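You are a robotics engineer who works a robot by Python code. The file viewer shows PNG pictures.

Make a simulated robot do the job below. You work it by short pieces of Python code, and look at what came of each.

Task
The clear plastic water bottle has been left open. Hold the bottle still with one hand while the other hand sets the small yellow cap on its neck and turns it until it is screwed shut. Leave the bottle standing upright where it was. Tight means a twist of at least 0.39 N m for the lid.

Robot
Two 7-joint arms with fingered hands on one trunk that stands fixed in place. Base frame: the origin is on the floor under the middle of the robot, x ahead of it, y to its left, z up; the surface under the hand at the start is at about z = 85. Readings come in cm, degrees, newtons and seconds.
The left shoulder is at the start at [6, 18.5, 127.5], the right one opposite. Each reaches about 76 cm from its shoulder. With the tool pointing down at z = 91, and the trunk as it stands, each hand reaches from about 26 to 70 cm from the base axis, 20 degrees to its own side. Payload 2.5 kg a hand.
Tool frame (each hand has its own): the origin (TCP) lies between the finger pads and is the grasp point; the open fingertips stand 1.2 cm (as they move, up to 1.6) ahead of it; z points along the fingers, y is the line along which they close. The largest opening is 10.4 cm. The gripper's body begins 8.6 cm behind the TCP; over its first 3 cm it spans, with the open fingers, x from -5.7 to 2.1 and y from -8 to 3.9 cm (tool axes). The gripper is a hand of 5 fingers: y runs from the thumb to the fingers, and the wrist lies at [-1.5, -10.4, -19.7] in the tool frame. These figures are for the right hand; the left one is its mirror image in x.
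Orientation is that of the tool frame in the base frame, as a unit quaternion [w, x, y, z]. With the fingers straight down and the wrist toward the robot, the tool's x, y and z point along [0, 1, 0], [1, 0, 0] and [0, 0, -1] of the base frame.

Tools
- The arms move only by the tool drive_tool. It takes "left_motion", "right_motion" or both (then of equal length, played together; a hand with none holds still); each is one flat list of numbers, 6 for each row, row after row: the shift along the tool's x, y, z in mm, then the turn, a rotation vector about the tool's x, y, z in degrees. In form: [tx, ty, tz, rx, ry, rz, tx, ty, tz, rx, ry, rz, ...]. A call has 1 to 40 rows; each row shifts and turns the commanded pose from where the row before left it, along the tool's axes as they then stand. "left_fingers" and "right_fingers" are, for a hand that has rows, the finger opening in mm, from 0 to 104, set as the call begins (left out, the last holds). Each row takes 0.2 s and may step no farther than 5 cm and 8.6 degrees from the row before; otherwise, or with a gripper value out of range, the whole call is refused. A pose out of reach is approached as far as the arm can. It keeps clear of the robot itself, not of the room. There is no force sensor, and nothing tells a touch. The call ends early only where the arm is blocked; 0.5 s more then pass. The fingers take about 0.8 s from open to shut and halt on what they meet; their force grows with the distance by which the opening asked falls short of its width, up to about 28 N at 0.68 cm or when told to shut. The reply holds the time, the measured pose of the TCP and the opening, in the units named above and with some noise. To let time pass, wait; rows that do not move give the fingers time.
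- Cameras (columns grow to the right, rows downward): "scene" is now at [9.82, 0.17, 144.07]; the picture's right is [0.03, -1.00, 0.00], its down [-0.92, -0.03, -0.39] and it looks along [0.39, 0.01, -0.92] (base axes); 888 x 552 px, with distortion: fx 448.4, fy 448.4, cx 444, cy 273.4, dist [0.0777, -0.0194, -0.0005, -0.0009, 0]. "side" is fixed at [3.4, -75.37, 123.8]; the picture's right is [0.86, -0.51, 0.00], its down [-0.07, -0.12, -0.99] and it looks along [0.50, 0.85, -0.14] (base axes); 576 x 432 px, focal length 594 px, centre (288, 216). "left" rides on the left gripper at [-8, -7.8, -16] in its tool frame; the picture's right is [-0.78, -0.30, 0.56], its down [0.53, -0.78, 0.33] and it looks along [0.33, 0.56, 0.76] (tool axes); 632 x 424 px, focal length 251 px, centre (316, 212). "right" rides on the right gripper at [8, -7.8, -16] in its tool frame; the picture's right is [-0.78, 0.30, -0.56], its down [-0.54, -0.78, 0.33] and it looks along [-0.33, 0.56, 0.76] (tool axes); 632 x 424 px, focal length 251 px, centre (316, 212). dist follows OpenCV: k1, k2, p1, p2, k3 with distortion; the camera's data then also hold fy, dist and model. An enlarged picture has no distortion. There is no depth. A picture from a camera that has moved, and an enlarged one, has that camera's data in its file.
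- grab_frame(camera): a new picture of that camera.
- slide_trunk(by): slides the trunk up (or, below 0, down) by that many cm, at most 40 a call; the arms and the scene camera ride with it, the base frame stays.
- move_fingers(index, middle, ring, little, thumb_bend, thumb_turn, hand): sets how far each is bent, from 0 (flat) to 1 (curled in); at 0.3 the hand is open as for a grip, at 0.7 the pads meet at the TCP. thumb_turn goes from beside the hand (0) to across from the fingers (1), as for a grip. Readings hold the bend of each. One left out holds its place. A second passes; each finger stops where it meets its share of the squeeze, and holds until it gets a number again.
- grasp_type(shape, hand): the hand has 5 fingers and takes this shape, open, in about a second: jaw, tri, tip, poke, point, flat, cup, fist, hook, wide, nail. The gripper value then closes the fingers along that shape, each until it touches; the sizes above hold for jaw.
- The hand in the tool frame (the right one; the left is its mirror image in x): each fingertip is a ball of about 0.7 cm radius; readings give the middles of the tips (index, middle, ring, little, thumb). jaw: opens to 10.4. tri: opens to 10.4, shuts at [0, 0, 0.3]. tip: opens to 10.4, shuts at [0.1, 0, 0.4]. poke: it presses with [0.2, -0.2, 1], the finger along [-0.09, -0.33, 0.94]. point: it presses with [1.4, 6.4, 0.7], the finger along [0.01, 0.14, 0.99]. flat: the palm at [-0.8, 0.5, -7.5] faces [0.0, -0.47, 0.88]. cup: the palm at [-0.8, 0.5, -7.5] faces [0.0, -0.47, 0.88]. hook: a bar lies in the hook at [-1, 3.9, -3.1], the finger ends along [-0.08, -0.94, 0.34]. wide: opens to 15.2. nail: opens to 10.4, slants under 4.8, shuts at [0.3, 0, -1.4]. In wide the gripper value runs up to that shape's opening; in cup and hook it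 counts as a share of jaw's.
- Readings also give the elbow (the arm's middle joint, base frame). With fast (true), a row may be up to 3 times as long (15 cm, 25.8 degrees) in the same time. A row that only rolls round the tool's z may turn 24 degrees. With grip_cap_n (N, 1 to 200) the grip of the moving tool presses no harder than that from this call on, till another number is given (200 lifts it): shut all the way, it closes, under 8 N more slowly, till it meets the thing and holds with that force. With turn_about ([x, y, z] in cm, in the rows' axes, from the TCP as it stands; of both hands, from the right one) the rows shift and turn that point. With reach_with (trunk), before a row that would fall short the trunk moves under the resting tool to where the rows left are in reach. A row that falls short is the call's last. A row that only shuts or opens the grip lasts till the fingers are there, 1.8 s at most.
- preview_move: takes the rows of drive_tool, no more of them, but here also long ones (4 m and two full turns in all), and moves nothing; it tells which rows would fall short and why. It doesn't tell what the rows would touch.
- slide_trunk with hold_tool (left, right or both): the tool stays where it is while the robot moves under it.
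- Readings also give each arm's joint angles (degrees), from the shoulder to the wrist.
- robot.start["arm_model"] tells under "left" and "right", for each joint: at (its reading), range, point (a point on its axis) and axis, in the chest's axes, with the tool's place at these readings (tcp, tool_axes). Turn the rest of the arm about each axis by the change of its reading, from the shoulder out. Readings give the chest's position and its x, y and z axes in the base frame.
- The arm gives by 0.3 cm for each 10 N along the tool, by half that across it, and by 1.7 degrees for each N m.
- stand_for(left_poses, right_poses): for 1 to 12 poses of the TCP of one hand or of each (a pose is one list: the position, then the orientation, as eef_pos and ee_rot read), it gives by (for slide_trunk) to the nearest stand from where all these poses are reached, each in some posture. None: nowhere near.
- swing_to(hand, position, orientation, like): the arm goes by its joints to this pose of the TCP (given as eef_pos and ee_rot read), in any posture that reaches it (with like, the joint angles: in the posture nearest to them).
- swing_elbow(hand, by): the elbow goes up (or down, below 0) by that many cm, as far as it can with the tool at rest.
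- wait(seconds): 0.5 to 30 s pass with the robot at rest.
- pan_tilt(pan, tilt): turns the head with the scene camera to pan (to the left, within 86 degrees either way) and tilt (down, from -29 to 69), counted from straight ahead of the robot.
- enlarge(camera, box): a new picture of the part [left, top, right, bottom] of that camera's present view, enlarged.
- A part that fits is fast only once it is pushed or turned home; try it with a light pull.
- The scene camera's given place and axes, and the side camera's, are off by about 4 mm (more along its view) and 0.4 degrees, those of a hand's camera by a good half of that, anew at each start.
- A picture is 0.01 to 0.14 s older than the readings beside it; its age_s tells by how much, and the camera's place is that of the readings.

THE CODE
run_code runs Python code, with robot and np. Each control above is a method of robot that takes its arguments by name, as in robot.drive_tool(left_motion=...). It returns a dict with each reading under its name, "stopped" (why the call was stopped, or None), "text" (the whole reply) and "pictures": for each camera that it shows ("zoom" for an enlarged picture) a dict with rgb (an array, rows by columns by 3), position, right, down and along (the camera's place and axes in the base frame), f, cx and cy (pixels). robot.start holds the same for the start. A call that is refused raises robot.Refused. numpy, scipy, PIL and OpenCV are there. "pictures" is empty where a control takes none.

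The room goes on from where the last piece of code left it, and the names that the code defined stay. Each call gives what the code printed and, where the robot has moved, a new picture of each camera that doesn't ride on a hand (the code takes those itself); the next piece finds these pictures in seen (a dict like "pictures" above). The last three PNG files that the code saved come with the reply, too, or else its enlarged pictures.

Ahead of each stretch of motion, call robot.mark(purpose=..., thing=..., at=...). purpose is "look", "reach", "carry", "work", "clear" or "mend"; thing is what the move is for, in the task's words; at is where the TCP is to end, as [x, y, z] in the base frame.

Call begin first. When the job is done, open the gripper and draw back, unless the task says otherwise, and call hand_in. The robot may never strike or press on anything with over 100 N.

Request:
begin()

```text
The code runs in /workdir/runs/start0.
clock: 0.0
left_eef_pos: [50.88, 15.35, 122.68]
left_ee_rot: [0.001, 0.707, 0.707, 0.001]
left_gripper_width: 10.38
left_shape: jaw
left_bend: [0.3, 0.3, 0.3, 0.3, 0.3, 0.97]
left_fingertips: [[-0.61, 5.82, 0.27], [1.09, 5.95, 0.42], [2.75, 5.95, -0.02], [4.3, 5.71, -1.86], [-0.01, -5.9, 0.18]]
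left_joint angles: [85.3, 38.3, -50.8, 98.8, 59.6, -103.3, 45.7]
left_elbow: [28.17, 33.95, 126.98]
right_eef_pos: [44.62, -28.71, 118.9]
right_ee_rot: [0.0, 0.707, 0.707, 0.0]
right_gripper_width: 10.39
right_shape: jaw
right_bend: [0.3, 0.3, 0.3, 0.3, 0.3, 0.97]
right_fingertips: [[0.58, 5.76, 0.28], [-1.1, 5.94, 0.32], [-2.79, 5.95, 0.01], [-4.25, 5.66, -1.89], [0.03, -5.91, 0.22]]
right_joint angles: [-11.1, 122.0, 16.7, 113.1, 98.3, -49.9, 38.2]
right_elbow: [10.61, -40.98, 141.6]
trunk travel left (down, up): [-67.0, 27.0]
chest position: [-0.06, -0.02, 127.54]
chest axes: [[1.0, 0.0, 0.0], [0.0, 1.0, 0.0], [0.0, 0.0, 1.0]]
head pan, tilt: [1.7, 67.3]
at 0 s; pictures: scene, side
```

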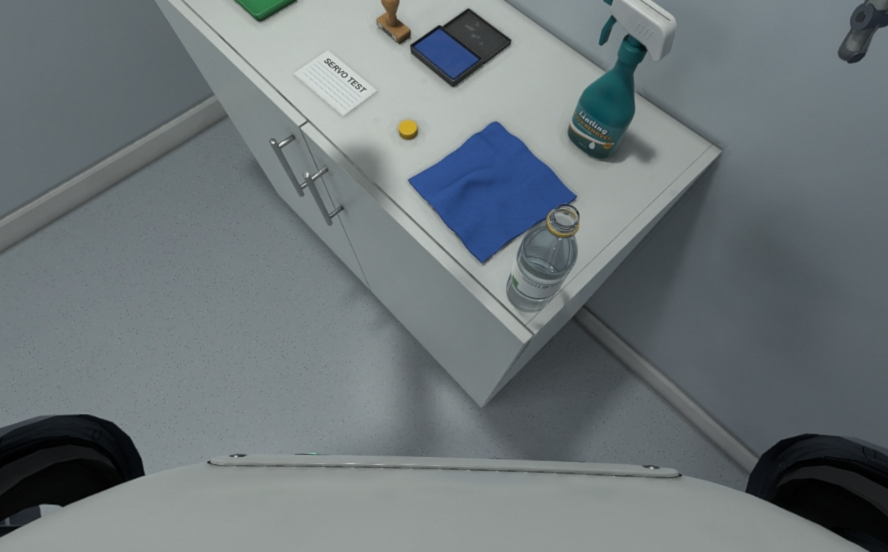

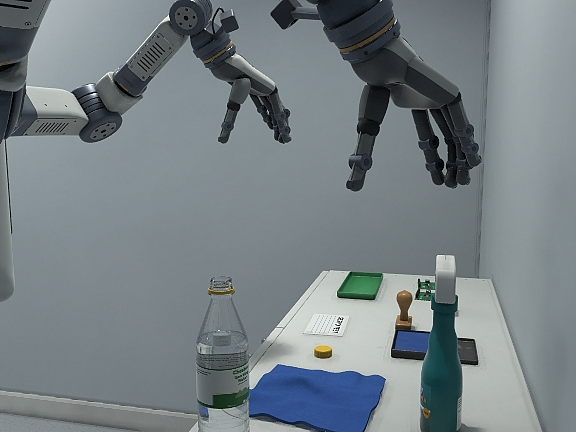

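```python
import json
from PIL import Image
S=robot.start
for k,v in S.items():
    if k not in('pictures','text'): print(k,':',v)
for k,v in S['pictures'].items():
    print(k,{a:b for a,b in v.items() if a!='rgb'})
def sv(p,n):
    Image.fromarray(np.asarray(p['rgb']).astype(np.uint8)).save(n)
z1=robot.enlarge(camera='scene',box=[470,190,650,330])['pictures']['zoom']; sv(z1,'a.png')
z2=robot.enlarge(camera='scene',box=[368,100,448,160])['pictures']['zoom']; sv(z2,'b.png')
z3=robot.enlarge(camera='side',box=[140,260,360,432])['pictures']['zoom']; sv(z3,'c.png')
for z in (z1,z2,z3): print({a:b for a,b in z.items() if a!='rgb'}, z['rgb'].shape)
```

```text
stopped : None
clock : 0.0
left_eef_pos : [50.88, 15.35, 122.68]
left_ee_rot : [0.001, 0.707, 0.707, 0.001]
left_gripper_width : 10.38
left_shape : jaw
left_bend : [0.3, 0.3, 0.3, 0.3, 0.3, 0.97]
left_fingertips : [[-0.61, 5.82, 0.27], [1.09, 5.95, 0.42], [2.75, 5.95, -0.02], [4.3, 5.71, -1.86], [-0.01, -5.9, 0.18]]
left_joint angles : [85.3, 38.3, -50.8, 98.8, 59.6, -103.3, 45.7]
left_elbow : [28.17, 33.95, 126.98]
right_eef_pos : [44.62, -28.71, 118.9]
right_ee_rot : [0.0, 0.707, 0.707, 0.0]
right_gripper_width : 10.39
right_shape : jaw
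right_bend : [0.3, 0.3, 0.3, 0.3, 0.3, 0.97]
right_fingertips : [[0.58, 5.76, 0.28], [-1.1, 5.94, 0.32], [-2.79, 5.95, 0.01], [-4.25, 5.66, -1.89], [0.03, -5.91, 0.22]]
right_joint angles : [-11.1, 122.0, 16.7, 113.1, 98.3, -49.9, 38.2]
right_elbow : [10.61, -40.98, 141.6]
trunk travel left (down, up) : [-67.0, 27.0]
chest position : [-0.06, -0.02, 127.54]
chest axes : [[1.0, 0.0, 0.0], [0.0, 1.0, 0.0], [0.0, 0.0, 1.0]]
head pan, tilt : [1.7, 67.3]
arm_model : {'left': {'at': [85.32, 38.26, -50.81, 98.83, 59.56, -103.31, 45.72], 'range': [[-66.0, 170.0], [-23.0, 147.0], [-147.0, 147.0], [2.0, 144.0], [-164.0, 164.0], [-115.0, 115.0], [-172.0, 172.0]], 'point': [[6.0, 12.62, 0.0], [6.0, 18.5, 0.0], [12.34, 23.52, -0.52], [28.19, 34.0, -0.55], [33.26, 29.25, 4.44], [40.39, 16.93, 14.94], [43.71, 16.93, 10.55]], 'axis': [[0.0, -1.0, 0.0], [0.0816, 0.0, 0.9967], [-0.7825, -0.6193, 0.0641], [0.3268, -0.4961, -0.8044], [-0.4036, 0.6964, -0.5934], [-0.5712, -0.6984, -0.4311], [-0.6026, 0.0002, 0.7981]], 'slides': [False, False, False, False, False, False, False], 'tcp': [50.85, 15.43, -4.78], 'tool_axes': [[-0.0002, 1.0, -0.0005], [1.0, 0.0002, 0.001], [0.001, -0.0005, -1.0]]}, 'right': {'at': [-11.06, 121.97, 16.71, 113.15, 98.29, -49.85, 38.2], 'range': [[-66.0, 170.0], [-23.0, 147.0], [-147.0, 147.0], [2.0, 144.0], [-164.0, 164.0], [-115.0, 115.0], [-172.0, 172.0]], 'point': [[6.0, -12.62, 0.0], [6.0, -18.5, 0.0], [6.82, -25.37, 4.21], [10.72, -41.1, 14.14], [18.9, -38.6, 13.87], [34.23, -30.23, 11.16], [37.54, -30.23, 6.76]], 'axis': [[0.0, -1.0, 0.0], [-0.9814, 0.0, 0.1919], [0.1016, -0.8483, 0.5196], [-0.1263, 0.5071, 0.8526], [0.8674, 0.4735, -0.1532], [0.4945, -0.7857, 0.3716], [0.6017, 0.001, -0.7987]], 'slides': [False, False, False, False, False, False, False], 'tcp':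 [44.67, -28.71, -8.57], 'tool_axes': [[-0.0008, 1.0, 0.0007], [1.0, 0.0008, -0.0001], [-0.0001, 0.0007, -1.0]]}}
scene {'position': array([  9.82,   0.17, 144.07]), 'right': array([ 0.0288, -0.9996,  0.    ]), 'down': array([-0.9223, -0.0266, -0.3855]), 'along': array([ 0.3853,  0.0111, -0.9227]), 'f': 448.4, 'cx': 444.0, 'cy': 273.4, 'fy': 448.4, 'dist': array([ 0.0777, -0.0194, -0.0005, -0.0009,  0.    ]), 'model': 'radial', 'age_s': 0.125}
right {'position': array([ 37.03, -20.68, 134.83]), 'right': array([ 0.297 , -0.7751,  0.5575]), 'down': array([-0.7759, -0.5363, -0.3322]), 'along': array([ 0.5565, -0.334 , -0.7608]), 'f': 251.0, 'cx': 316.0, 'cy': 212.0, 'age_s': 0.124}
left {'position': array([ 43.01,   7.4 , 138.77]), 'right': array([-0.2932, -0.7758, -0.5587]), 'down': array([-0.7772,  0.5338, -0.3333]), 'along': array([ 0.5567,  0.3366, -0.7595]), 'f': 251.0, 'cx': 316.0, 'cy': 212.0, 'age_s': 0.114}
side {'position': array([  3.4 , -75.37, 123.8 ]), 'right': array([ 0.8613, -0.5081,  0.    ]), 'down': array([-0.0725, -0.1228, -0.9898]), 'along': array([ 0.5029,  0.8525, -0.1426]), 'f': 593.5, 'cx': 288.0, 'cy': 216.0, 'age_s': 0.111}
{'position': array([  9.82,   0.17, 144.07]), 'right': array([ 0.0288, -0.9996,  0.    ]), 'down': array([-0.9223, -0.0266, -0.3855]), 'along': array([ 0.3853,  0.0111, -0.9227]), 'f': 1763.6, 'cx': -6.6, 'cy': 326.9, 'age_s': 0.125} (549, 888, 3)
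{'position': array([  9.82,   0.17, 144.07]), 'right': array([ 0.0288, -0.9996,  0.    ]), 'down': array([-0.9223, -0.0266, -0.3855]), 'along': array([ 0.3853,  0.0111, -0.9227]), 'f': 4181.5, 'cx': 776.6, 'cy': 1598.6, 'age_s': 0.125} (549, 888, 3)
{'position': array([  3.4 , -75.37, 123.8 ]), 'right': array([ 0.8613, -0.5081,  0.    ]), 'down': array([-0.0725, -0.1228, -0.9898]), 'along': array([ 0.5029,  0.8525, -0.1426]), 'f': 1490.5, 'cx': 383.4, 'cy': -110.5, 'age_s': 0.111} (432, 576, 3)
at 0 s; pictures: a.png, b.png, c.png
```

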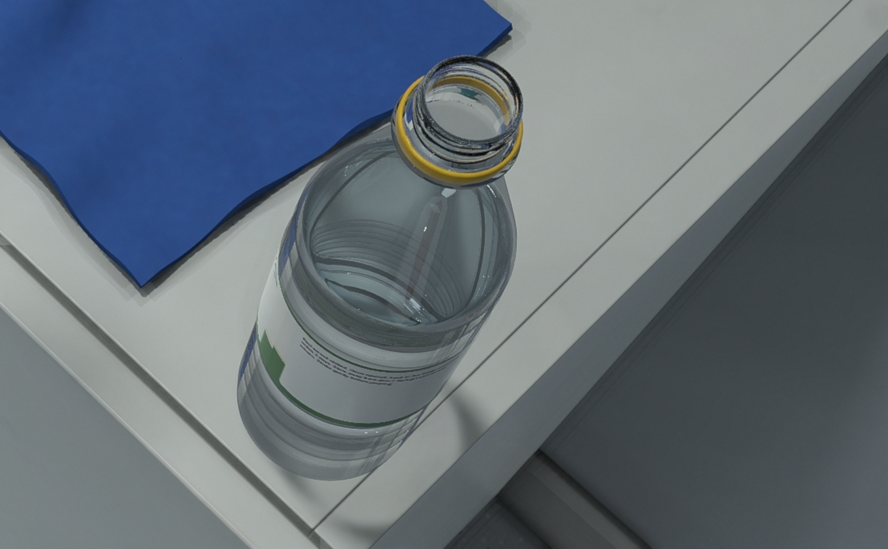

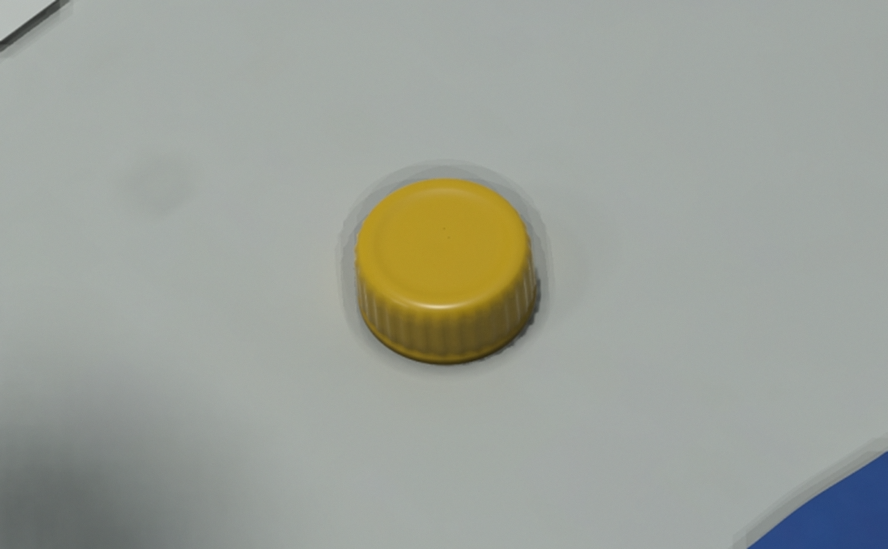

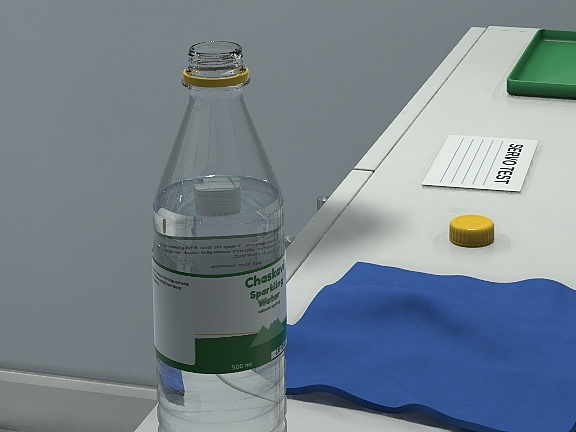

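```python
def zoom(cam,box,n):
    z=robot.enlarge(camera=cam,box=box)['pictures']['zoom']; sv(z,n); return z
def grab(cam,n=None):
    z=robot.grab_frame(camera=cam)['pictures'][cam]
    if n: sv(z,n)
    return z
zl=grab('left','a.png'); zr=grab('right','b.png')
z4=zoom('side',[186,262,258,316],'c.png')
print({a:b for a,b in z4.items() if a!='rgb'})
```

```text
{'position': array([  3.4 , -75.37, 123.8 ]), 'right': array([ 0.8613, -0.5081,  0.    ]), 'down': array([-0.0725, -0.1228, -0.9898]), 'along': array([ 0.5029,  0.8525, -0.1426]), 'f': 4747.6, 'cx': 816.0, 'cy': -368.0, 'age_s': 0.111}
at 0 s; pictures: a.png, b.png, c.png
```

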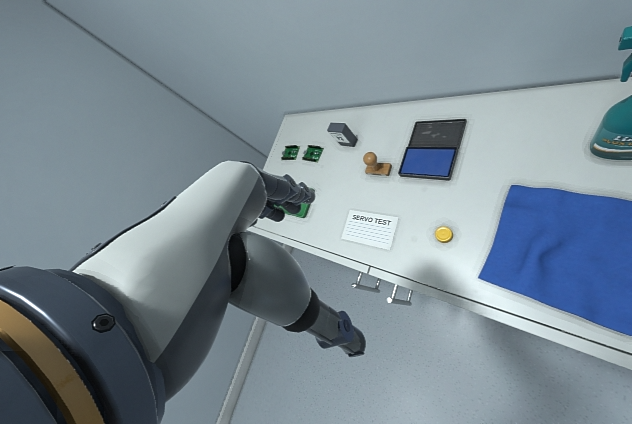

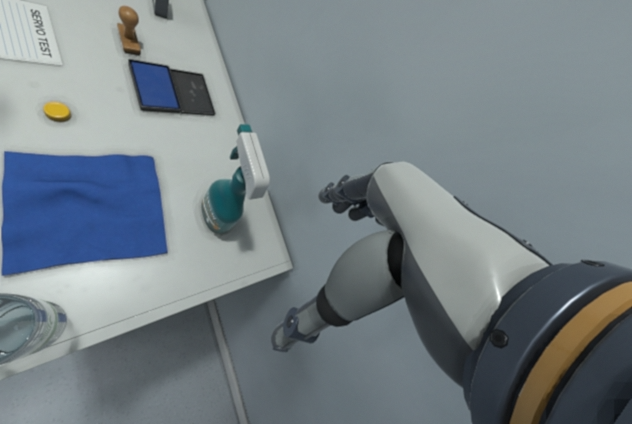

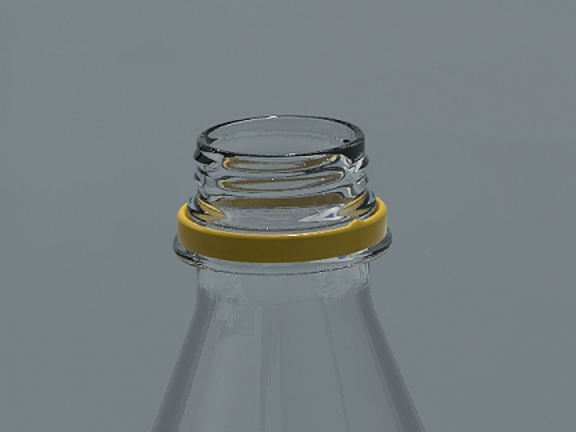

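```python
import cv2
from scipy.spatial.transform import Rotation as Rot
np.set_printoptions(precision=2,suppress=True,linewidth=160)
def ray(p,u,v):
    x=(u-p['cx'])/p['f']; y=(v-p['cy'])/p.get('fy',p['f'])
    if 'dist' in p:
        q=cv2.undistortPoints(np.array([[[x,y]]],float),np.eye(3),np.array(p['dist'])); x,y=q[0,0]
    d=np.array(p['right'])*x+np.array(p['down'])*y+np.array(p['along'])
    return np.array(p['position'],float),d/np.linalg.norm(d)
def tri(*obs):
    A=np.zeros((3,3));b=np.zeros(3);rs=[ray(*o) for o in obs]
    for o,d in rs:
        M=np.eye(3)-np.outer(d,d);A+=M;b+=M@o
    X=np.linalg.solve(A,b)
    return X,np.array([np.linalg.norm(np.cross(X-o,d)) for o,d in rs])
def onz(p,u,v,z):
    o,d=ray(p,u,v); return o+d*(z-o[2])/d[2]
def proj(p,X):
    X=np.atleast_2d(X)-p['position']
    x=X@p['right']/(X@p['along']); y=X@p['down']/(X@p['along'])
    if 'dist' in p:
        k1,k2,p1,p2,k3=p['dist']; r2=x*x+y*y; s=1+k1*r2+k2*r2**2+k3*r2**3
        x,y=x*s+2*p1*x*y+p2*(r2+2*x*x), y*s+p1*(r2+2*y*y)+2*p2*x*y
    return np.stack([x*p['f']+p['cx'],y*p['f']+p['cy']],-1)
sc=S['pictures']['scene']; sd=S['pictures']['side']
N,e=tri((z1,472,101),(z4,281,136)); print('neck',N,e)
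C,e=tri((z2,443,243),(z3,472,222)); print('cap',C,e)
print('cap all',tri((z2,443,243),(z3,472,222),(zl,444,234),(zr,57,109)))
print('cap hands',tri((zl,444,234),(zr,57,109)))
for nm,p,w,X in(('neck',z4,171,N),('ring',z4,210,N),('neck',z1,101,N),('cap',z2,177,C),('cap',z3,45,C),('body',z3,133,N-[0,0,12])):
    print(nm,w/p['f']*((X-p['position'])@p['along']))
print('card corner',tri((sc,343,116),(sd,302,333.5)),tri((sc,377,91),(sd,342,336)))
for nm,uv in dict(corner=(527,342),far=(722,151),edge=(305,122),spray=(597,140),cl1=(483,263),cl2=(577,197),cl3=(496,121),cl4=(409,181),base=(531,290)).items():
    print(nm,onz(sc,*uv,85))
print('spray top',tri((sc,668,22),(sd,446,257)))
z5=zoom('left',[414,214,474,254],'a.png'); z6=zoom('right',[27,90,87,130],'b.png'); z7=zoom('side',[299,334,347,370],'c.png')
```

```text
neck [ 32.03 -10.99 106.04] [0.05 0.05]
cap [59.45  7.42 85.97] [0.03 0.03]
cap all (array([59.63,  7.16, 86.08]), array([0.31, 0.33, 0.36, 0.45]))
cap hands (array([59.58,  6.76, 86.85]), array([0.17, 0.17]))
neck 2.5864986070518894
ring 3.1764017981338992
neck 2.4924190529873242
cap 3.082245463988951
cap 3.144801117074766
body 6.56050780184702
card corner (array([61.92, 18.31, 85.  ]), array([0.13, 0.13])) (array([67.59, 13.16, 84.97]), array([0., 0.]))
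corner [ 24.87 -10.5   85.  ]
far [ 56.4 -41.9  85. ]
edge [60.59 24.31 85.  ]
spray [ 58.36 -22.99  85.  ]
cl1 [36.27 -4.69 85.  ]
cl2 [ 47.67 -19.02  85.  ]
cl3 [61.89 -6.9  85.  ]
cl4 [49.9   6.77 85.  ]
base [ 32.31 -11.39  85.  ]
spray top (array([ 56.21, -23.45, 107.92]), array([0.58, 0.58]))
at 0 s; pictures: a.png, b.png, c.png
```

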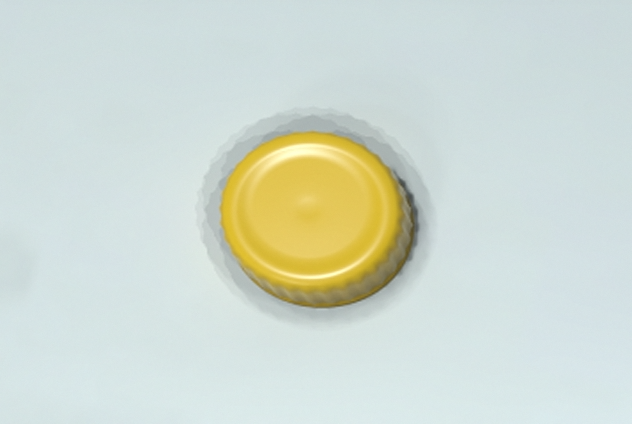

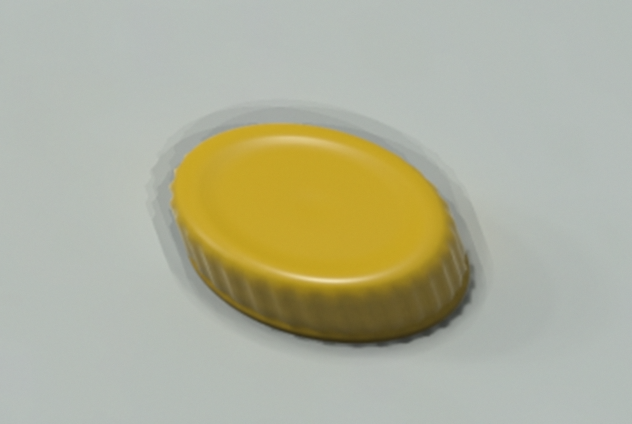

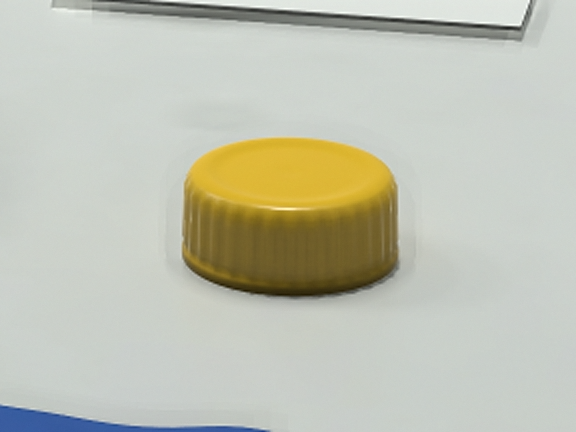

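```python
print('cap',tri((z2,443,243),(z7,291,173),(z5,310,208),(z6,314,202)))
for p,uv in((z2,(443,243)),(z7,(291,173)),(z5,(310,208)),(z6,(314,202))): print(onz(p,*uv,86.35))
print('cap h',(294-208)/z7['f']*((C-z7['position'])@z7['along'])/np.cos(np.radians(20.5)), 'dia',217/z7['f']*((C-z7['position'])@z7['along']))
from scipy.optimize import least_squares
AM=S['arm_model']
def fk(h,q,chest=(0,0,127.5),pts=False):
    m=AM[h]; R=np.eye(3); t=np.zeros(3); P=[]
    for i in range(7):
        a=np.array(m['axis'][i]); a=a/np.linalg.norm(a); p=np.array(m['point'][i])
        P.append(R@p+t+chest)
        Ri=Rot.from_rotvec(a*np.radians(q[i]-m['at'][i])).as_matrix()
        t=R@(p-Ri@p)+t; R=R@Ri
    T=np.array(m['tool_axes']).T
    out=(R@np.array(m['tcp'])+t+chest, R@T)
    return out+(np.array(P),) if pts else out
def Rdown(psi):
    c,s=np.cos(np.radians(psi)),np.sin(np.radians(psi))
    y=np.array([c,s,0]); z=np.array([0,0,-1.]); return np.stack([np.cross(y,z),y,z],1)
def Rside(az,pitch=0):
    c,s=np.cos(np.radians(az)),np.sin(np.radians(az)); cp,sp=np.cos(np.radians(pitch)),np.sin(np.radians(pitch))
    z=np.array([c*cp,s*cp,-sp]); y=np.array([s,-c,0]); return np.stack([np.cross(y,z),y,z],1)
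def quat(R):
    q=Rot.from_matrix(R).as_quat(); return [q[3],q[0],q[1],q[2]]
def mat(q): return Rot.from_quat([q[1],q[2],q[3],q[0]]).as_matrix()
def ik(h,p,R,q0,chest=(0,0,127.5),w=0.002):
    rg=np.array(AM[h]['range']); q0=np.clip(q0,rg[:,0]+2.1,rg[:,1]-2.1)
    def f(q):
        pp,RR=fk(h,q,chest)
        return np.r_[pp-p,Rot.from_matrix(RR@R.T).as_rotvec()*20,w*(q-q0)]
    r=least_squares(f,q0,bounds=(rg[:,0]+2,rg[:,1]-2),max_nfev=60)
    return r.x,np.linalg.norm(r.fun[:6])
qL=np.array(AM['left']['at']); qR=np.array(AM['right']['at'])
for dz in (0,8,14):
    ch=np.array([0,0,127.5+dz]); print('dz',dz)
    q0,e=ik('left',np.array([59.6,7.2,86.5]),Rdown(0),qL,ch); print(' pick',q0,e)
    q0,e=ik('left',np.array([32,-11,106.]),Rdown(-30),qL,ch)
    for sg in (1,-1):
        q=q0
        for psi in range(-30,sg*270,sg*15):
            q,e=ik('left',np.array([32,-11,106.]),Rdown(psi),q,ch)
            if psi%45==0 or e>0.2: print('  ',psi,q.round(0),round(e,2),fk('left',q,ch,True)[2][3].round(0))
            if e>0.2: break
```

```text
cap (array([59.68,  7.19, 86.04]), array([0.3 , 0.35, 0.36, 0.4 ]))
[59.17  7.37 86.35]
[58.82  6.54 86.35]
[59.68  6.85 86.35]
[59.97  7.04 86.35]
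cap h 1.3429257413642057 dia 3.1739560364311097
dz 0
 pick [ 55.19  13.37 -70.75  53.66  28.29 -50.81  51.04] 0.0016325385075933497
   0 [  79.   -5.  -88.  114.   47. -113.  109.] 0.0 [ 32.  14. 123.]
   45 [  97.  -20.  -98.   91.   81. -113.  153.] 0.0 [ 31.   7. 130.]
   60 [  98.  -21.  -99.   85.   89. -113.  164.] 0.74 [ 30.   7. 131.]
   -45 [ 67.  11. -76. 123.  43. -90.  56.] 0.0 [ 31.  22. 117.]
   -90 [ 67.  16. -70. 111.  74. -72.  -2.] 0.0 [ 31.  24. 118.]
   -135 [ 69.   4. -67.  86.  98. -89. -57.] 0.0 [ 32.  19. 118.]
   -180 [  75.  -13.  -71.   60.  103. -112. -101.] 0.0 [ 31.  11. 122.]
   -210 [  90.  -21.  -94.   52.  118. -113. -133.] 0.22 [ 30.   7. 127.]
dz 8
 pick [ 53.47  -3.16 -72.57  16.    32.86 -27.96  42.28] 0.01728836555808545
   0 [  55.   -3.  -88.  111.   19. -113.   95.] 0.0 [ 28.  15. 120.]
   45 [  80.  -20. -104.   87.   65. -113.  153.] 0.0 [ 30.   7. 131.]
   60 [  81.  -21. -103.   82.   72. -113.  163.] 0.79 [ 30.   7. 131.]
   -45 [ 58.  14. -85. 119.  31. -80.  56.] 0.0 [ 29.  23. 122.]
   -90 [ 65.  19. -84. 107.  69. -57.  -5.] 0.0 [ 30.  25. 125.]
   -135 [ 66.   6. -79.  82.  98. -77. -65.] 0.0 [ 31.  20. 125.]
   -180 [  71.  -13.  -83.   55.  103. -102. -110.] 0.0 [ 31.  11. 127.]
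   -210 [  74.  -21.  -90.   49.  100. -111. -136.] 0.56 [ 30.   7. 129.]
dz 14
 pick [ 48.78  -5.52 -79.     8.68  27.71 -16.77  52.72] 3.188801427524428
   0 [  41.   -1.  -87.  104.    4. -105.   88.] 0.0 [ 24.  16. 121.]
   45 [  11.  -21.  -61.   87.  -40. -113.   92.] 1.9 [ 11.   7. 118.]
   -45 [ 52.  15. -91. 112.  22. -71.  55.] 0.0 [ 27.  23. 125.]
   -90 [ 65.  18. -95. 100.  67. -45.  -6.] 0.0 [ 30.  25. 130.]
   -135 [ 64.   5. -88.  75. 100. -69. -73.] 0.0 [ 30.  19. 130.]
   -180 [  67.  -15.  -91.   46.  103.  -96. -118.] 0.0 [ 29.   9. 132.]
   -195 [  66.  -21.  -90.   40.   97. -103. -131.] 0.25 [ 28.   7. 132.]
at 0 s; pictures: none, as the robot has not moved
```

```python
from scipy.interpolate import CubicSpline, PchipInterpolator
from scipy.spatial.transform import Slerp
def rows_of(start,poses):
    p,R=start; out=[]
    for p2,R2 in poses:
        out+=list(R.T@(np.array(p2)-p)*10)+list(np.degrees(Rot.from_matrix(R.T@R2).as_rotvec()))
        p,R=np.array(p2,float),R2
    return [round(float(v),4) for v in out]
def path(start,wps,n,ease=True):
    P=np.array([start[0]]+[w[0] for w in wps],float); Rs=Rot.from_matrix([start[1]]+[w[1] for w in wps])
    d=np.maximum(np.linalg.norm(np.diff(P,axis=0),axis=1)/5,np.degrees((Rs[:-1].inv()*Rs[1:]).magnitude())/8.6)+1e-6
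    s=np.r_[0,np.cumsum(d)]/d.sum()
    if ease:
        v=np.minimum(1,np.minimum(np.arange(1,n+1)/2.5,np.arange(n,0,-1)/3.)); t=np.cumsum(v)/v.sum()
    else: t=np.arange(1,n+1)/n
    t=np.clip(t,0,s[-1])
    return list(zip(PchipInterpolator(s,P)(t),Slerp(s,Rs)(t).as_matrix()))
def chk(r):
    r=np.array(r).reshape(-1,6); return len(r),np.linalg.norm(r[:,:3],axis=1).max().round(1),np.linalg.norm(r[:,3:],axis=1).max().round(1)
cmd={h:(np.array(S[h+'_eef_pos']),mat(S[h+'_ee_rot'])) for h in('left','right')}
for az in (70,80,90,100):
  for pit in (0,15):
    q,e=ik('right',np.array([32,-10.,95]),Rside(az,pit),np.array([-10,40,30,80,60,-20,30.]))
    print(az,pit,q.round(0),round(e,2),fk('right',q,pts=True)[2][[3,5]].round(0).tolist())
r=robot.preview_move(right_motion=rows_of(cmd['right'],[(np.array([32,-22,96.]),Rside(90)),(np.array([32,-10,95.]),Rside(90))]))
print(r['text'])
L=[(np.array([59.6,7,92.]),Rdown(0)),(np.array([59.6,7,86.]),Rdown(0)),(np.array([55,5,100.]),Rdown(0)),(np.array([32,-11,112.]),Rdown(25)),(np.array([32,-11,106.]),Rdown(25))]+[(np.array([32,-11,106.]),Rdown(a)) for a in range(10,-215,-15)]
r=robot.preview_move(left_motion=rows_of(cmd['left'],L)); print(r['text'])
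for nm,uv in dict(ink1=(454,87),ink2=(411,47),stamp=(400,43)).items(): print(nm,onz(sc,*uv,85))
```

```text
70 0 [-32.  -7.  20. 104. 107. -57. -22.] 0.0 [[-7.0, -16.0, 104.0], [15.0, -25.0, 93.0]]
70 15 [-39.   6.  10. 117.  96. -37. -12.] 0.0 [[-9.0, -22.0, 106.0], [16.0, -25.0, 99.0]]
80 0 [-27.   1.  19. 100. 108. -63. -18.] 0.0 [[-5.0, -19.0, 103.0], [18.0, -28.0, 93.0]]
80 15 [-34.  12.  11. 113.  98. -46. -10.] 0.0 [[-7.0, -25.0, 104.0], [18.0, -27.0, 99.0]]
90 0 [-21.   7.  17.  94. 108. -70. -15.] 0.0 [[-2.0, -22.0, 102.0], [22.0, -30.0, 93.0]]
90 15 [-27.  17.  11. 108. 100. -56. -10.] 0.0 [[-4.0, -27.0, 104.0], [22.0, -29.0, 99.0]]
100 0 [-14.  12.  14.  88. 108. -78. -14.] 0.0 [[1.0, -24.0, 102.0], [25.0, -31.0, 93.0]]
100 15 [-19.  20.   9. 101. 102. -66. -10.] 0.0 [[-0.0, -28.0, 103.0], [25.0, -31.0, 99.0]]
every row is in reach
right fingertips at the last pose, as now bent (base frame): [[37.8, -9.7, 95.7], [37.9, -9.6, 94.0], [37.9, -10.0, 92.3], [37.7, -11.9, 90.8], [26.1, -9.8, 95.1]]
every row is in reach
left fingertips at the last pose, as now bent (base frame): [[26.7, -8.4, 105.8], [26.0, -10.0, 105.7], [25.4, -11.5, 106.1], [25.1, -13.0, 108.0], [37.5, -13.0, 105.9]]
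ink1 [68.88  0.16 85.  ]
ink2 [77.64  7.94 85.  ]
stamp [78.51  9.94 85.  ]
at 0 s; pictures: scene, side
```

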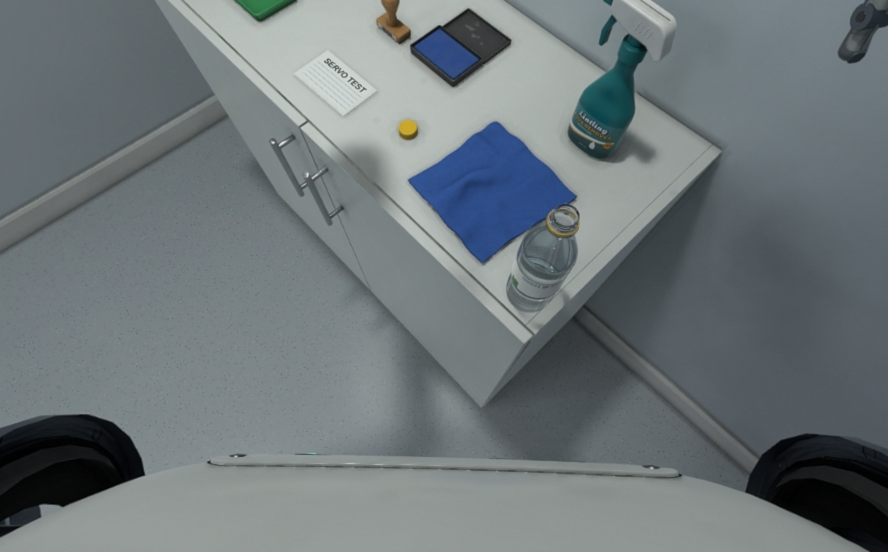

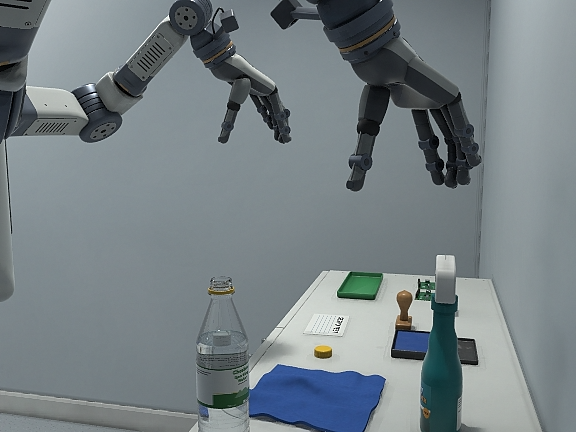

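```python
last={}
def show(r,hands=('left','right')):
    global last; last=r
    print('t',r['clock'],'stopped',r['stopped'])
    for h in hands:
        p=np.array(r[h+'_eef_pos']);R=mat(r[h+'_ee_rot'])
        print(h,p,'err',p-cmd[h][0],'rot err',np.degrees(Rot.from_matrix(R@cmd[h][1].T).as_rotvec()),'w',r[h+'_gripper_width'],'bend',r[h+'_bend'])
        print('   tips',r[h+'_fingertips'],'\n   q',r[h+'_joint angles'],'elbow',r[h+'_elbow'])
    print('chest',r['chest position'])
def drive(L=None,R=None,**kw):
    a={}
    if L is not None: a['left_motion']=rows_of(cmd['left'],L)
    if R is not None: a['right_motion']=rows_of(cmd['right'],R)
    print({k:chk(v) for k,v in a.items()})
    r=robot.drive_tool(**a,**kw)
    if L is not None: cmd['left']=(np.array(L[-1][0],float),L[-1][1])
    if R is not None: cmd['right']=(np.array(R[-1][0],float),R[-1][1])
    show(r); return r
robot.mark(purpose='reach',thing='the small yellow cap (left hand) and the water bottle (right hand)',at=[59.6,7.0,92])
r=robot.grasp_type(shape='tri',hand='left'); show(r,('left',))
L=path(cmd['left'],[(np.array([59.6,7.0,92.]),Rdown(0))],15)
R=path(cmd['right'],[(np.array([32,-20.,95.]),Rside(90))],15)
r=drive(L,R,left_fingers=56,right_fingers=104); print(r['text'][:300])
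gl=grab('left','a.png'); gr=grab('right','b.png')
```

```text
t 0.9 stopped None
left [ 50.88  15.35 122.68] err [0. 0. 0.] rot err [0. 0. 0.] w 10.23 bend [0.31, 0.3, 0.92, 0.92, 0.3, 0.97]
   tips [[-0.84, 5.79, 0.33], [0.88, 5.9, 0.41], [2.41, -0.85, -5.07], [3.63, -0.96, -5.49], [-0.01, -5.9, 0.18]] 
   q [85.3, 38.3, -50.8, 98.8, 59.5, -103.3, 45.7] elbow [28.17, 33.95, 126.98]
chest [-0.06, -0.02, 127.54]
{'left_motion': (15, np.float64(25.0), np.float64(0.0)), 'right_motion': (15, np.float64(21.5), np.float64(6.8))}
t 4.7 stopped None
left [59.61  6.91 92.06] err [ 0.01 -0.09  0.06] rot err [ 0.08 -0.08 -0.08] w 5.59 bend [0.48, 0.49, 0.95, 0.96, 0.48, 1.0]
   tips [[-0.9, 3.47, 0.39], [0.87, 3.49, 0.43], [2.52, -0.66, -5.59], [3.54, -0.82, -6.14], [-0.04, -3.59, 0.27]] 
   q [59.0, 17.3, -69.0, 64.4, 31.1, -60.3, 50.9] elbow [28.98, 24.79, 114.39]
right [ 31.99 -19.94  95.16] err [-0.01  0.06  0.16] rot err [ 0.17 -0.06  0.17] w 10.39 bend [0.3, 0.3, 0.3, 0.3, 0.3, 0.97]
   tips [[0.58, 5.76, 0.28], [-1.1, 5.94, 0.32], [-2.79, 5.95, 0.01], [-4.25, 5.66, -1.89], [0.03, -5.91, 0.22]] 
   q [-18.5, 21.3, 21.1, 80.9, 121.5, -78.0, -18.5] elbow [-0.51, -29.17, 103.3]
chest [-0.06, -0.02, 127.49]
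clock: 4.7
left_eef_pos: [59.61, 6.91, 92.06]
left_ee_rot: [0.0, 0.708, 0.707, 0.001]
left_gripper_width: 5.59
left_shape: tri
left_bend: [0.48, 0.49, 0.95, 0.96, 0.48, 1.0]
left_fingertips: [[-0.9, 3.47, 0.39], [0.87, 3.49, 0.43], [2.52, -0.66, -5.59], [3.54, -0.82, -6.14], [-0.04, -3.59, 0.27]]
le
at 5 s; pictures: scene, side, a.png, b.png
```

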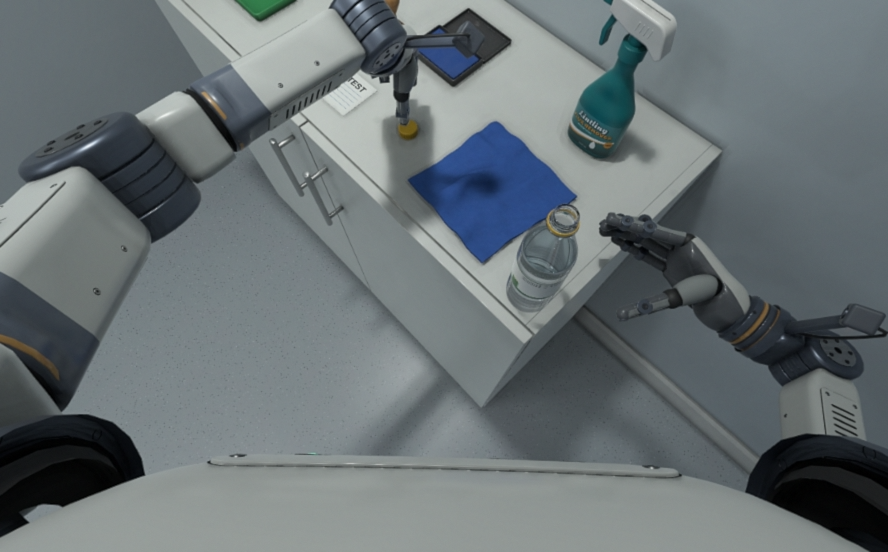

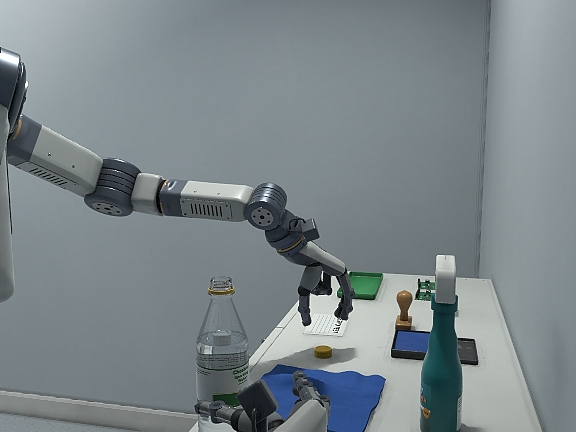

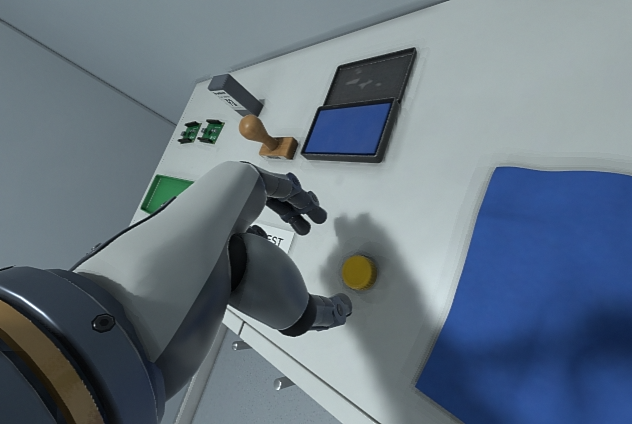

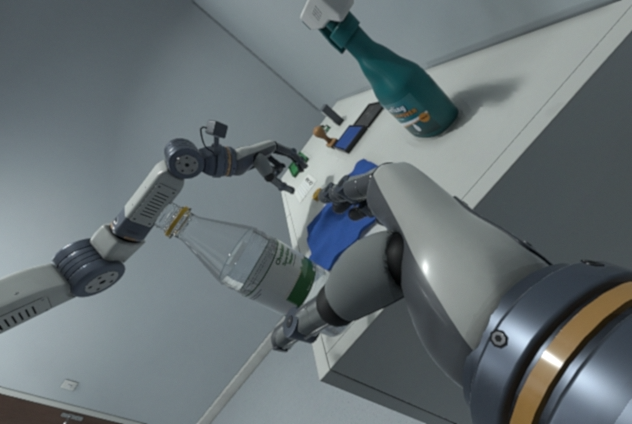

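```python
def tips(r,h):
    return np.array(r[h+'_eef_pos'])+np.array(r[h+'_fingertips'])@mat(r[h+'_ee_rot']).T
def circ(c,rad,R=np.eye(3),n=48):
    a=np.linspace(0,2*np.pi,n); return np.array(c)+np.stack([np.cos(a),np.sin(a),0*a],1)@R.T*rad
def over(p,n,balls=(),curves=(),scale=1):
    im=np.ascontiguousarray(np.asarray(p['rgb']).astype(np.uint8))
    if scale!=1: im=cv2.resize(im,None,fx=scale,fy=scale,interpolation=cv2.INTER_CUBIC)
    for b in balls:
        u=proj(p,b)[0]*scale; rad=0.7*p['f']/((b-p['position'])@p['along'])*scale
        cv2.circle(im,(int(u[0]),int(u[1])),int(abs(rad)),(255,0,0),1)
    for c in curves:
        cv2.polylines(im,[np.round(proj(p,c)*scale).astype(np.int32)],False,(0,255,0),1)
    Image.fromarray(im).save(n)
T=tips(last,'left')
y1=zoom('left',[280,190,430,340],'a.png'); y2=zoom('side',[285,295,375,365],'b.png'); y3=zoom('right',[140,185,230,255],'c.png')
C0=np.array([59.6,7.0,86.35]); cc=[circ(C0,1.55),circ(C0-[0,0,1.35],1.58)]
over(y1,'a.png',T[[0,1,4]],cc); over(y2,'b.png',T[[0,1,4]],cc); over(y3,'c.png',(),[circ(N,1.28)])
for y in(y1,y2,y3): print(y['rgb'].shape,y['f'],y['cx'],y['cy'],y['position'])
```

```text
(424, 632, 3) 709.5 205.8 62.2 [ 51.8   -1.13 107.99]
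(432, 576, 3) 3662.5 28.8 -487.5 [  3.4  -75.37 123.8 ]
(424, 632, 3) 1520.3 1109.5 163.5 [ 24.3  -35.99 102.86]
at 5 s; pictures: a.png, b.png, c.png
```

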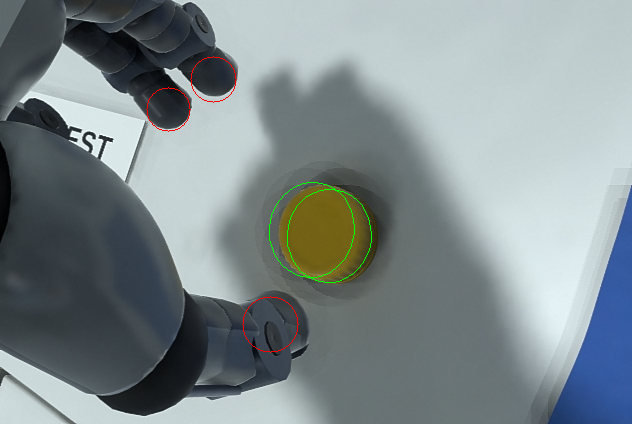

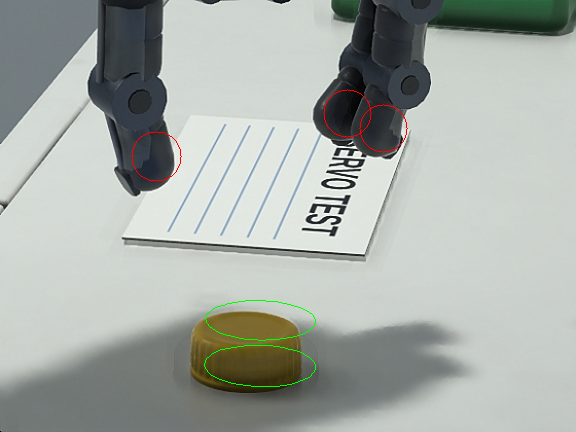

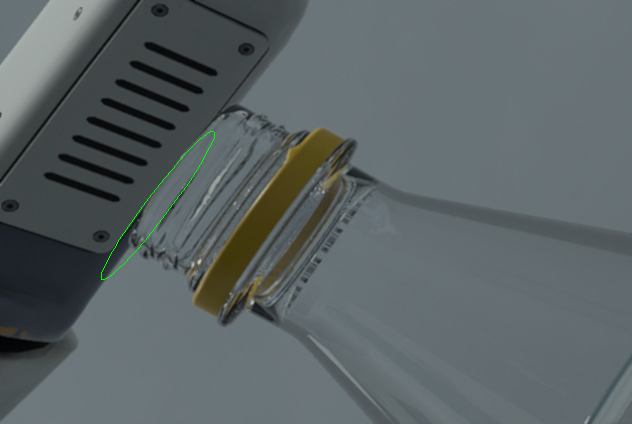

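```python
TR=tips(last,'right')
y4=zoom('scene',[585,195,705,335],'a.png'); over(y4,'a.png',TR)
y5=zoom('right',[255,160,385,370],'b.png'); over(y5,'b.png',TR)
y6=zoom('scene',[372,80,452,150],'c.png'); over(y6,'c.png',T[[0,1,4]],cc)
print(proj(y4,TR),proj(y5,TR),proj(y6,T),proj(y2,T),proj(y1,T),sep='\n')
print(onz(y1,321,232,86.35), tri((y1,321,232),(z5,310,208),(z6,314,202)), tri((y1,321,232),(z6,314,202)))
```

```text
[[325.75  93.86]
 [305.51 114.94]
 [297.56 139.83]
 [340.8  169.41]
 [369.   458.58]]
[[320.06  77.58]
 [349.15  95.46]
 [380.9  112.88]
 [432.63 121.85]
 [229.08 363.37]]
[[ 473.63   10.07]
 [ 381.38    8.67]
 [ 241.77  -81.45]
 [ 177.37 -101.62]
 [ 405.54  296.85]]
[[ 383.01  128.24]
 [ 347.33  113.02]
 [ 196.45  -84.39]
 [ 172.38 -110.19]
 [ 156.73  156.11]]
[[213.42  79.02]
 [168.77 109.32]
 [ -3.66 225.83]
 [-55.02 250.28]
 [270.2  324.25]]
[59.31  6.69 86.35] (array([59.53,  6.76, 86.67]), array([0.34, 0.11, 0.27])) (array([58.61,  5.69, 88.86]), array([0.19, 0.19]))
at 5 s; pictures: a.png, b.png, c.png
```

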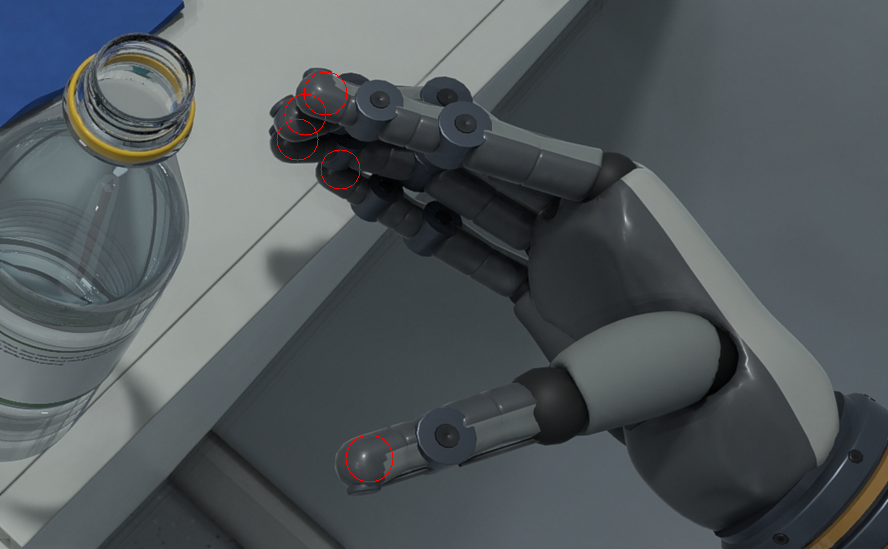

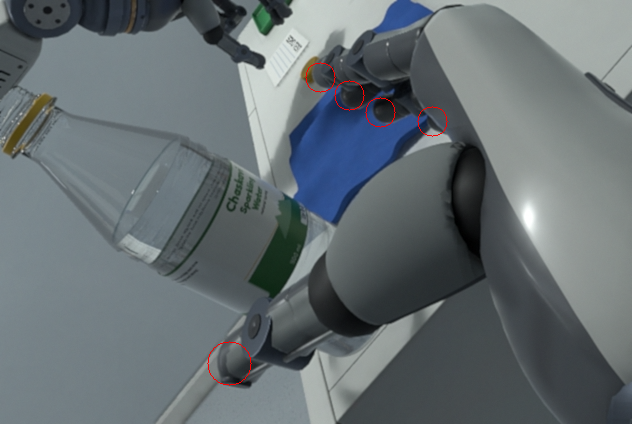

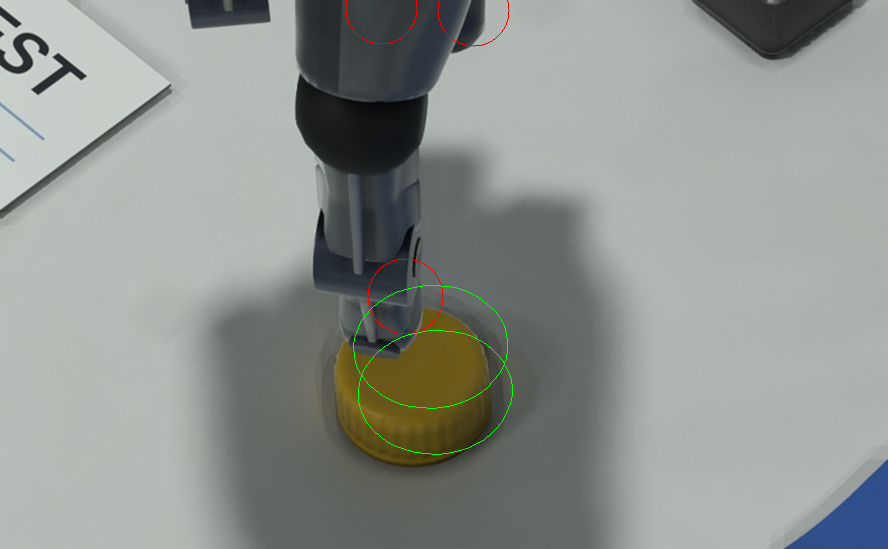

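```python
def corr(p,d):
    B=np.stack([p['right'],p['down'],p['along']],1); U,_,Vt=np.linalg.svd(B); B=U@Vt
    q=dict(p); q['position']=np.array(p['position'])+B@d[:3]
    B2=B@Rot.from_rotvec(np.radians(d[3:])).as_matrix()
    q['right'],q['down'],q['along']=B2.T; return q
cams=['scene','side','left','right']
OBS=[('scene',z1,'N',472,101,2),('side',z4,'N',281,136,2),('right',y3,'N',183,176,5),
('scene',z2,'C',443,243,3),('side',z7,'C',291,173,3),('left',z5,'C',310,208,3),('right',z6,'C',314,202,4),('left',y1,'C',321,232,2),
('scene',y6,T[4],383,304,5),('scene',y4,TR[4],363,461,4),('scene',y4,TR[0],322,93,3),
('side',y2,T[4],150,162,4),('side',y2,T[0],377,131,4),('side',y2,T[1],340,116,4),
('left',y1,T[0],213.5,76,2),('left',y1,T[1],168,107,2),('right',y5,TR[0],321,74,3),('right',y5,TR[4],233,361,3),('right',y5,TR[2],384,110,3),
('scene',y6,'K',171,87,2),('side',y2,'K',366,255,2),('left',zl,'K',391,249.5,0.7),('right',zr,'K',62,65,0.8)]
def ba(OBS,P0):
    nm=list(P0)
    def f(x):
        D={c:x[6*i:6*i+6] for i,c in enumerate(cams)}; P={n:x[24+3*i:27+3*i] for i,n in enumerate(nm)}
        r=[]
        for c,p,X,u,v,s in OBS:
            X=P[X] if isinstance(X,str) else X
            r+=list((proj(corr(p,D[c]),X)[0]-[u,v])/s)
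        for c in cams:
            k=1 if c in('scene','side') else .55
            r+=list(D[c]/(k*np.array([.3,.3,.45,.3,.3,.3])))
        return np.array(r)
    s=least_squares(f,np.r_[np.zeros(24),np.concatenate([P0[n] for n in nm])])
    sdv=np.sqrt(np.diag(np.linalg.inv(s.jac.T@s.jac)))
    print('res',s.fun[:2*len(OBS)].round(1))
    D={c:s.x[6*i:6*i+6] for i,c in enumerate(cams)}; P={n:s.x[24+3*i:27+3*i] for i,n in enumerate(nm)}
    for c in cams: print(c,D[c])
    for i,n in enumerate(nm): print(n,P[n],sdv[24+3*i:27+3*i])
    return D,P
D,P=ba(OBS,{'N':N,'C':C0,'K':np.array([67.6,13.2,85.])})
```

```text
res [ -0.1  -0.2  -0.1   0.3  -0.4  -0.3   5.3  -2.8   3.6  -0.7  -2.4  11.2   1.2   0.9  -2.2   0.3   2.3  -2.   -0.8   0.6  -1.    1.3   0.4  -1.4   0.6  -0.4
   1.   -0.5   0.1   1.4   0.8   1.3   1.    0.1  -0.3  -0.7   0.2   0.1  -4.4   2.5  -5.7   1.8   9.  -37.   -3.4   0. ]
scene [ 0.4  -0.05  0.16 -0.03 -0.09 -0.25]
side [ 0.57  0.03  0.4  -0.02 -0.26 -0.14]
left [-0.13  0.42 -0.16  1.12  0.33  0.44]
right [-0.11  0.11  0.04 -0.08 -0.15 -0.38]
N [ 32.19 -11.27 106.01] [0.06 0.08 0.07]
C [59.43  6.93 86.18] [0.08 0.07 0.09]
K [67.37 13.11 84.89] [0.12 0.1  0.12]
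at 5 s; pictures: none, as the robot has not moved
```

```python
OBS[-2]=('left',zl,'K',398.5,216,0.8)
D,P=ba(OBS,{'N':N,'C':C0,'K':np.array([67.6,13.2,85.])})
def cp(c,p): return corr(p,D[c])
print(tri((cp('scene',sc),343,116),(cp('side',sd),302,333.5)))
# bottle body centre from the side and scene views
for v,(u0,u1) in ((210,(153,284)),(300,(154,286)),(380,(156,287))):
    o,d=ray(cp('side',z3),(u0+u1)/2,v); t=(P['N'][1]-o[1])/d[1]; print(o+t*d)
```

```text
res [-0.1 -0.2  0.1  0.2 -0.6  0.3  0.7  0.8  0.6 -0.1  0.5  0.3 -0.7  0.6 -2.1 -0.9  0.1 -0.1  0.5 -0.1 -0.9  0.5 -0.6 -0.9 -0.5  0.  -0.2 -0.   0.3  0.   0.6
 -0.1  1.  -0.1 -0.1 -1.   0.2 -0.2 -0.2 -0.6 -0.3  0.3  0.9  1.8  0.8  0.3]
scene [ 0.11 -0.04  0.27  0.11  0.14  0.3 ]
side [ 0.17  0.13  0.24  0.08  0.02 -0.15]
left [-0.09  0.01  0.12 -0.22  0.2   0.19]
right [-0.13  0.1   0.01 -0.19 -0.1  -0.27]
N [ 32.17 -11.2  106.01] [0.06 0.08 0.07]
C [59.43  6.93 86.2 ] [0.08 0.07 0.09]
K [67.61 12.59 85.17] [0.12 0.1  0.12]
(array([61.91, 17.78, 85.27]), array([0.14, 0.14]))
[ 32.21 -11.2   97.9 ]
[ 32.22 -11.2   93.28]
[ 32.24 -11.2   89.11]
at 5 s; pictures: none, as the robot has not moved
```

```python
robot.mark(purpose='reach',thing='the small yellow cap (left hand) and the water bottle (right hand)',at=[59.4,6.95,86.2])
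L=path(cmd['left'],[(np.array([59.42,6.95,86.2]),Rdown(0))],7)
R=path(cmd['right'],[(np.array([32.25,-10.85,94.9]),Rside(90))],7)
r=drive(L,R)
T=tips(last,'left'); TR=tips(last,'right'); print(T,TR,sep='\n')
y1=zoom('left',[270,185,400,335],'a.png'); y2=zoom('side',[290,315,362,369],'b.png'); y4=zoom('scene',[480,190,640,335],'c.png')
over(cp('scene',y4),'c.png',TR,[circ([32.2,-11.2,95],3.25)])
```

```text
{'left_motion': (7, np.float64(11.2), np.float64(0.0)), 'right_motion': (7, np.float64(17.6), np.float64(0.0))}
t 6.7 stopped None
left [59.36  7.03 86.36] err [-0.06  0.08  0.16] rot err [ 0.   -0.16  0.  ] w 5.59 bend [0.48, 0.49, 0.95, 0.96, 0.48, 1.0]
   tips [[-0.9, 3.47, 0.39], [0.87, 3.49, 0.43], [2.52, -0.66, -5.59], [3.54, -0.82, -6.14], [-0.04, -3.59, 0.27]] 
   q [54.4, 13.3, -69.9, 54.1, 27.2, -51.0, 51.2] elbow [28.1, 22.91, 112.46]
right [ 32.11 -10.79  94.98] err [-0.14  0.06  0.08] rot err [-0.   -0.11  0.11] w 10.39 bend [0.3, 0.3, 0.3, 0.3, 0.3, 0.97]
   tips [[0.58, 5.76, 0.28], [-1.1, 5.94, 0.32], [-2.79, 5.95, 0.01], [-4.25, 5.66, -1.89], [0.03, -5.91, 0.22]] 
   q [-21.8, 11.8, 13.6, 92.9, 113.2, -67.3, -17.0] elbow [-1.8, -24.4, 102.09]
chest [-0.07, -0.02, 127.49]
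[[62.83  6.13 85.98]
 [62.85  7.9  85.94]
 [58.68  9.55 91.95]
 [58.52 10.57 92.5 ]
 [55.77  6.99 86.08]]
[[ 37.87 -10.5   95.57]
 [ 38.05 -10.46  93.89]
 [ 38.07 -10.77  92.2 ]
 [ 37.78 -12.67  90.74]
 [ 26.2  -10.58  95.  ]]
at 7 s; pictures: scene, side, a.png, b.png, c.png
```

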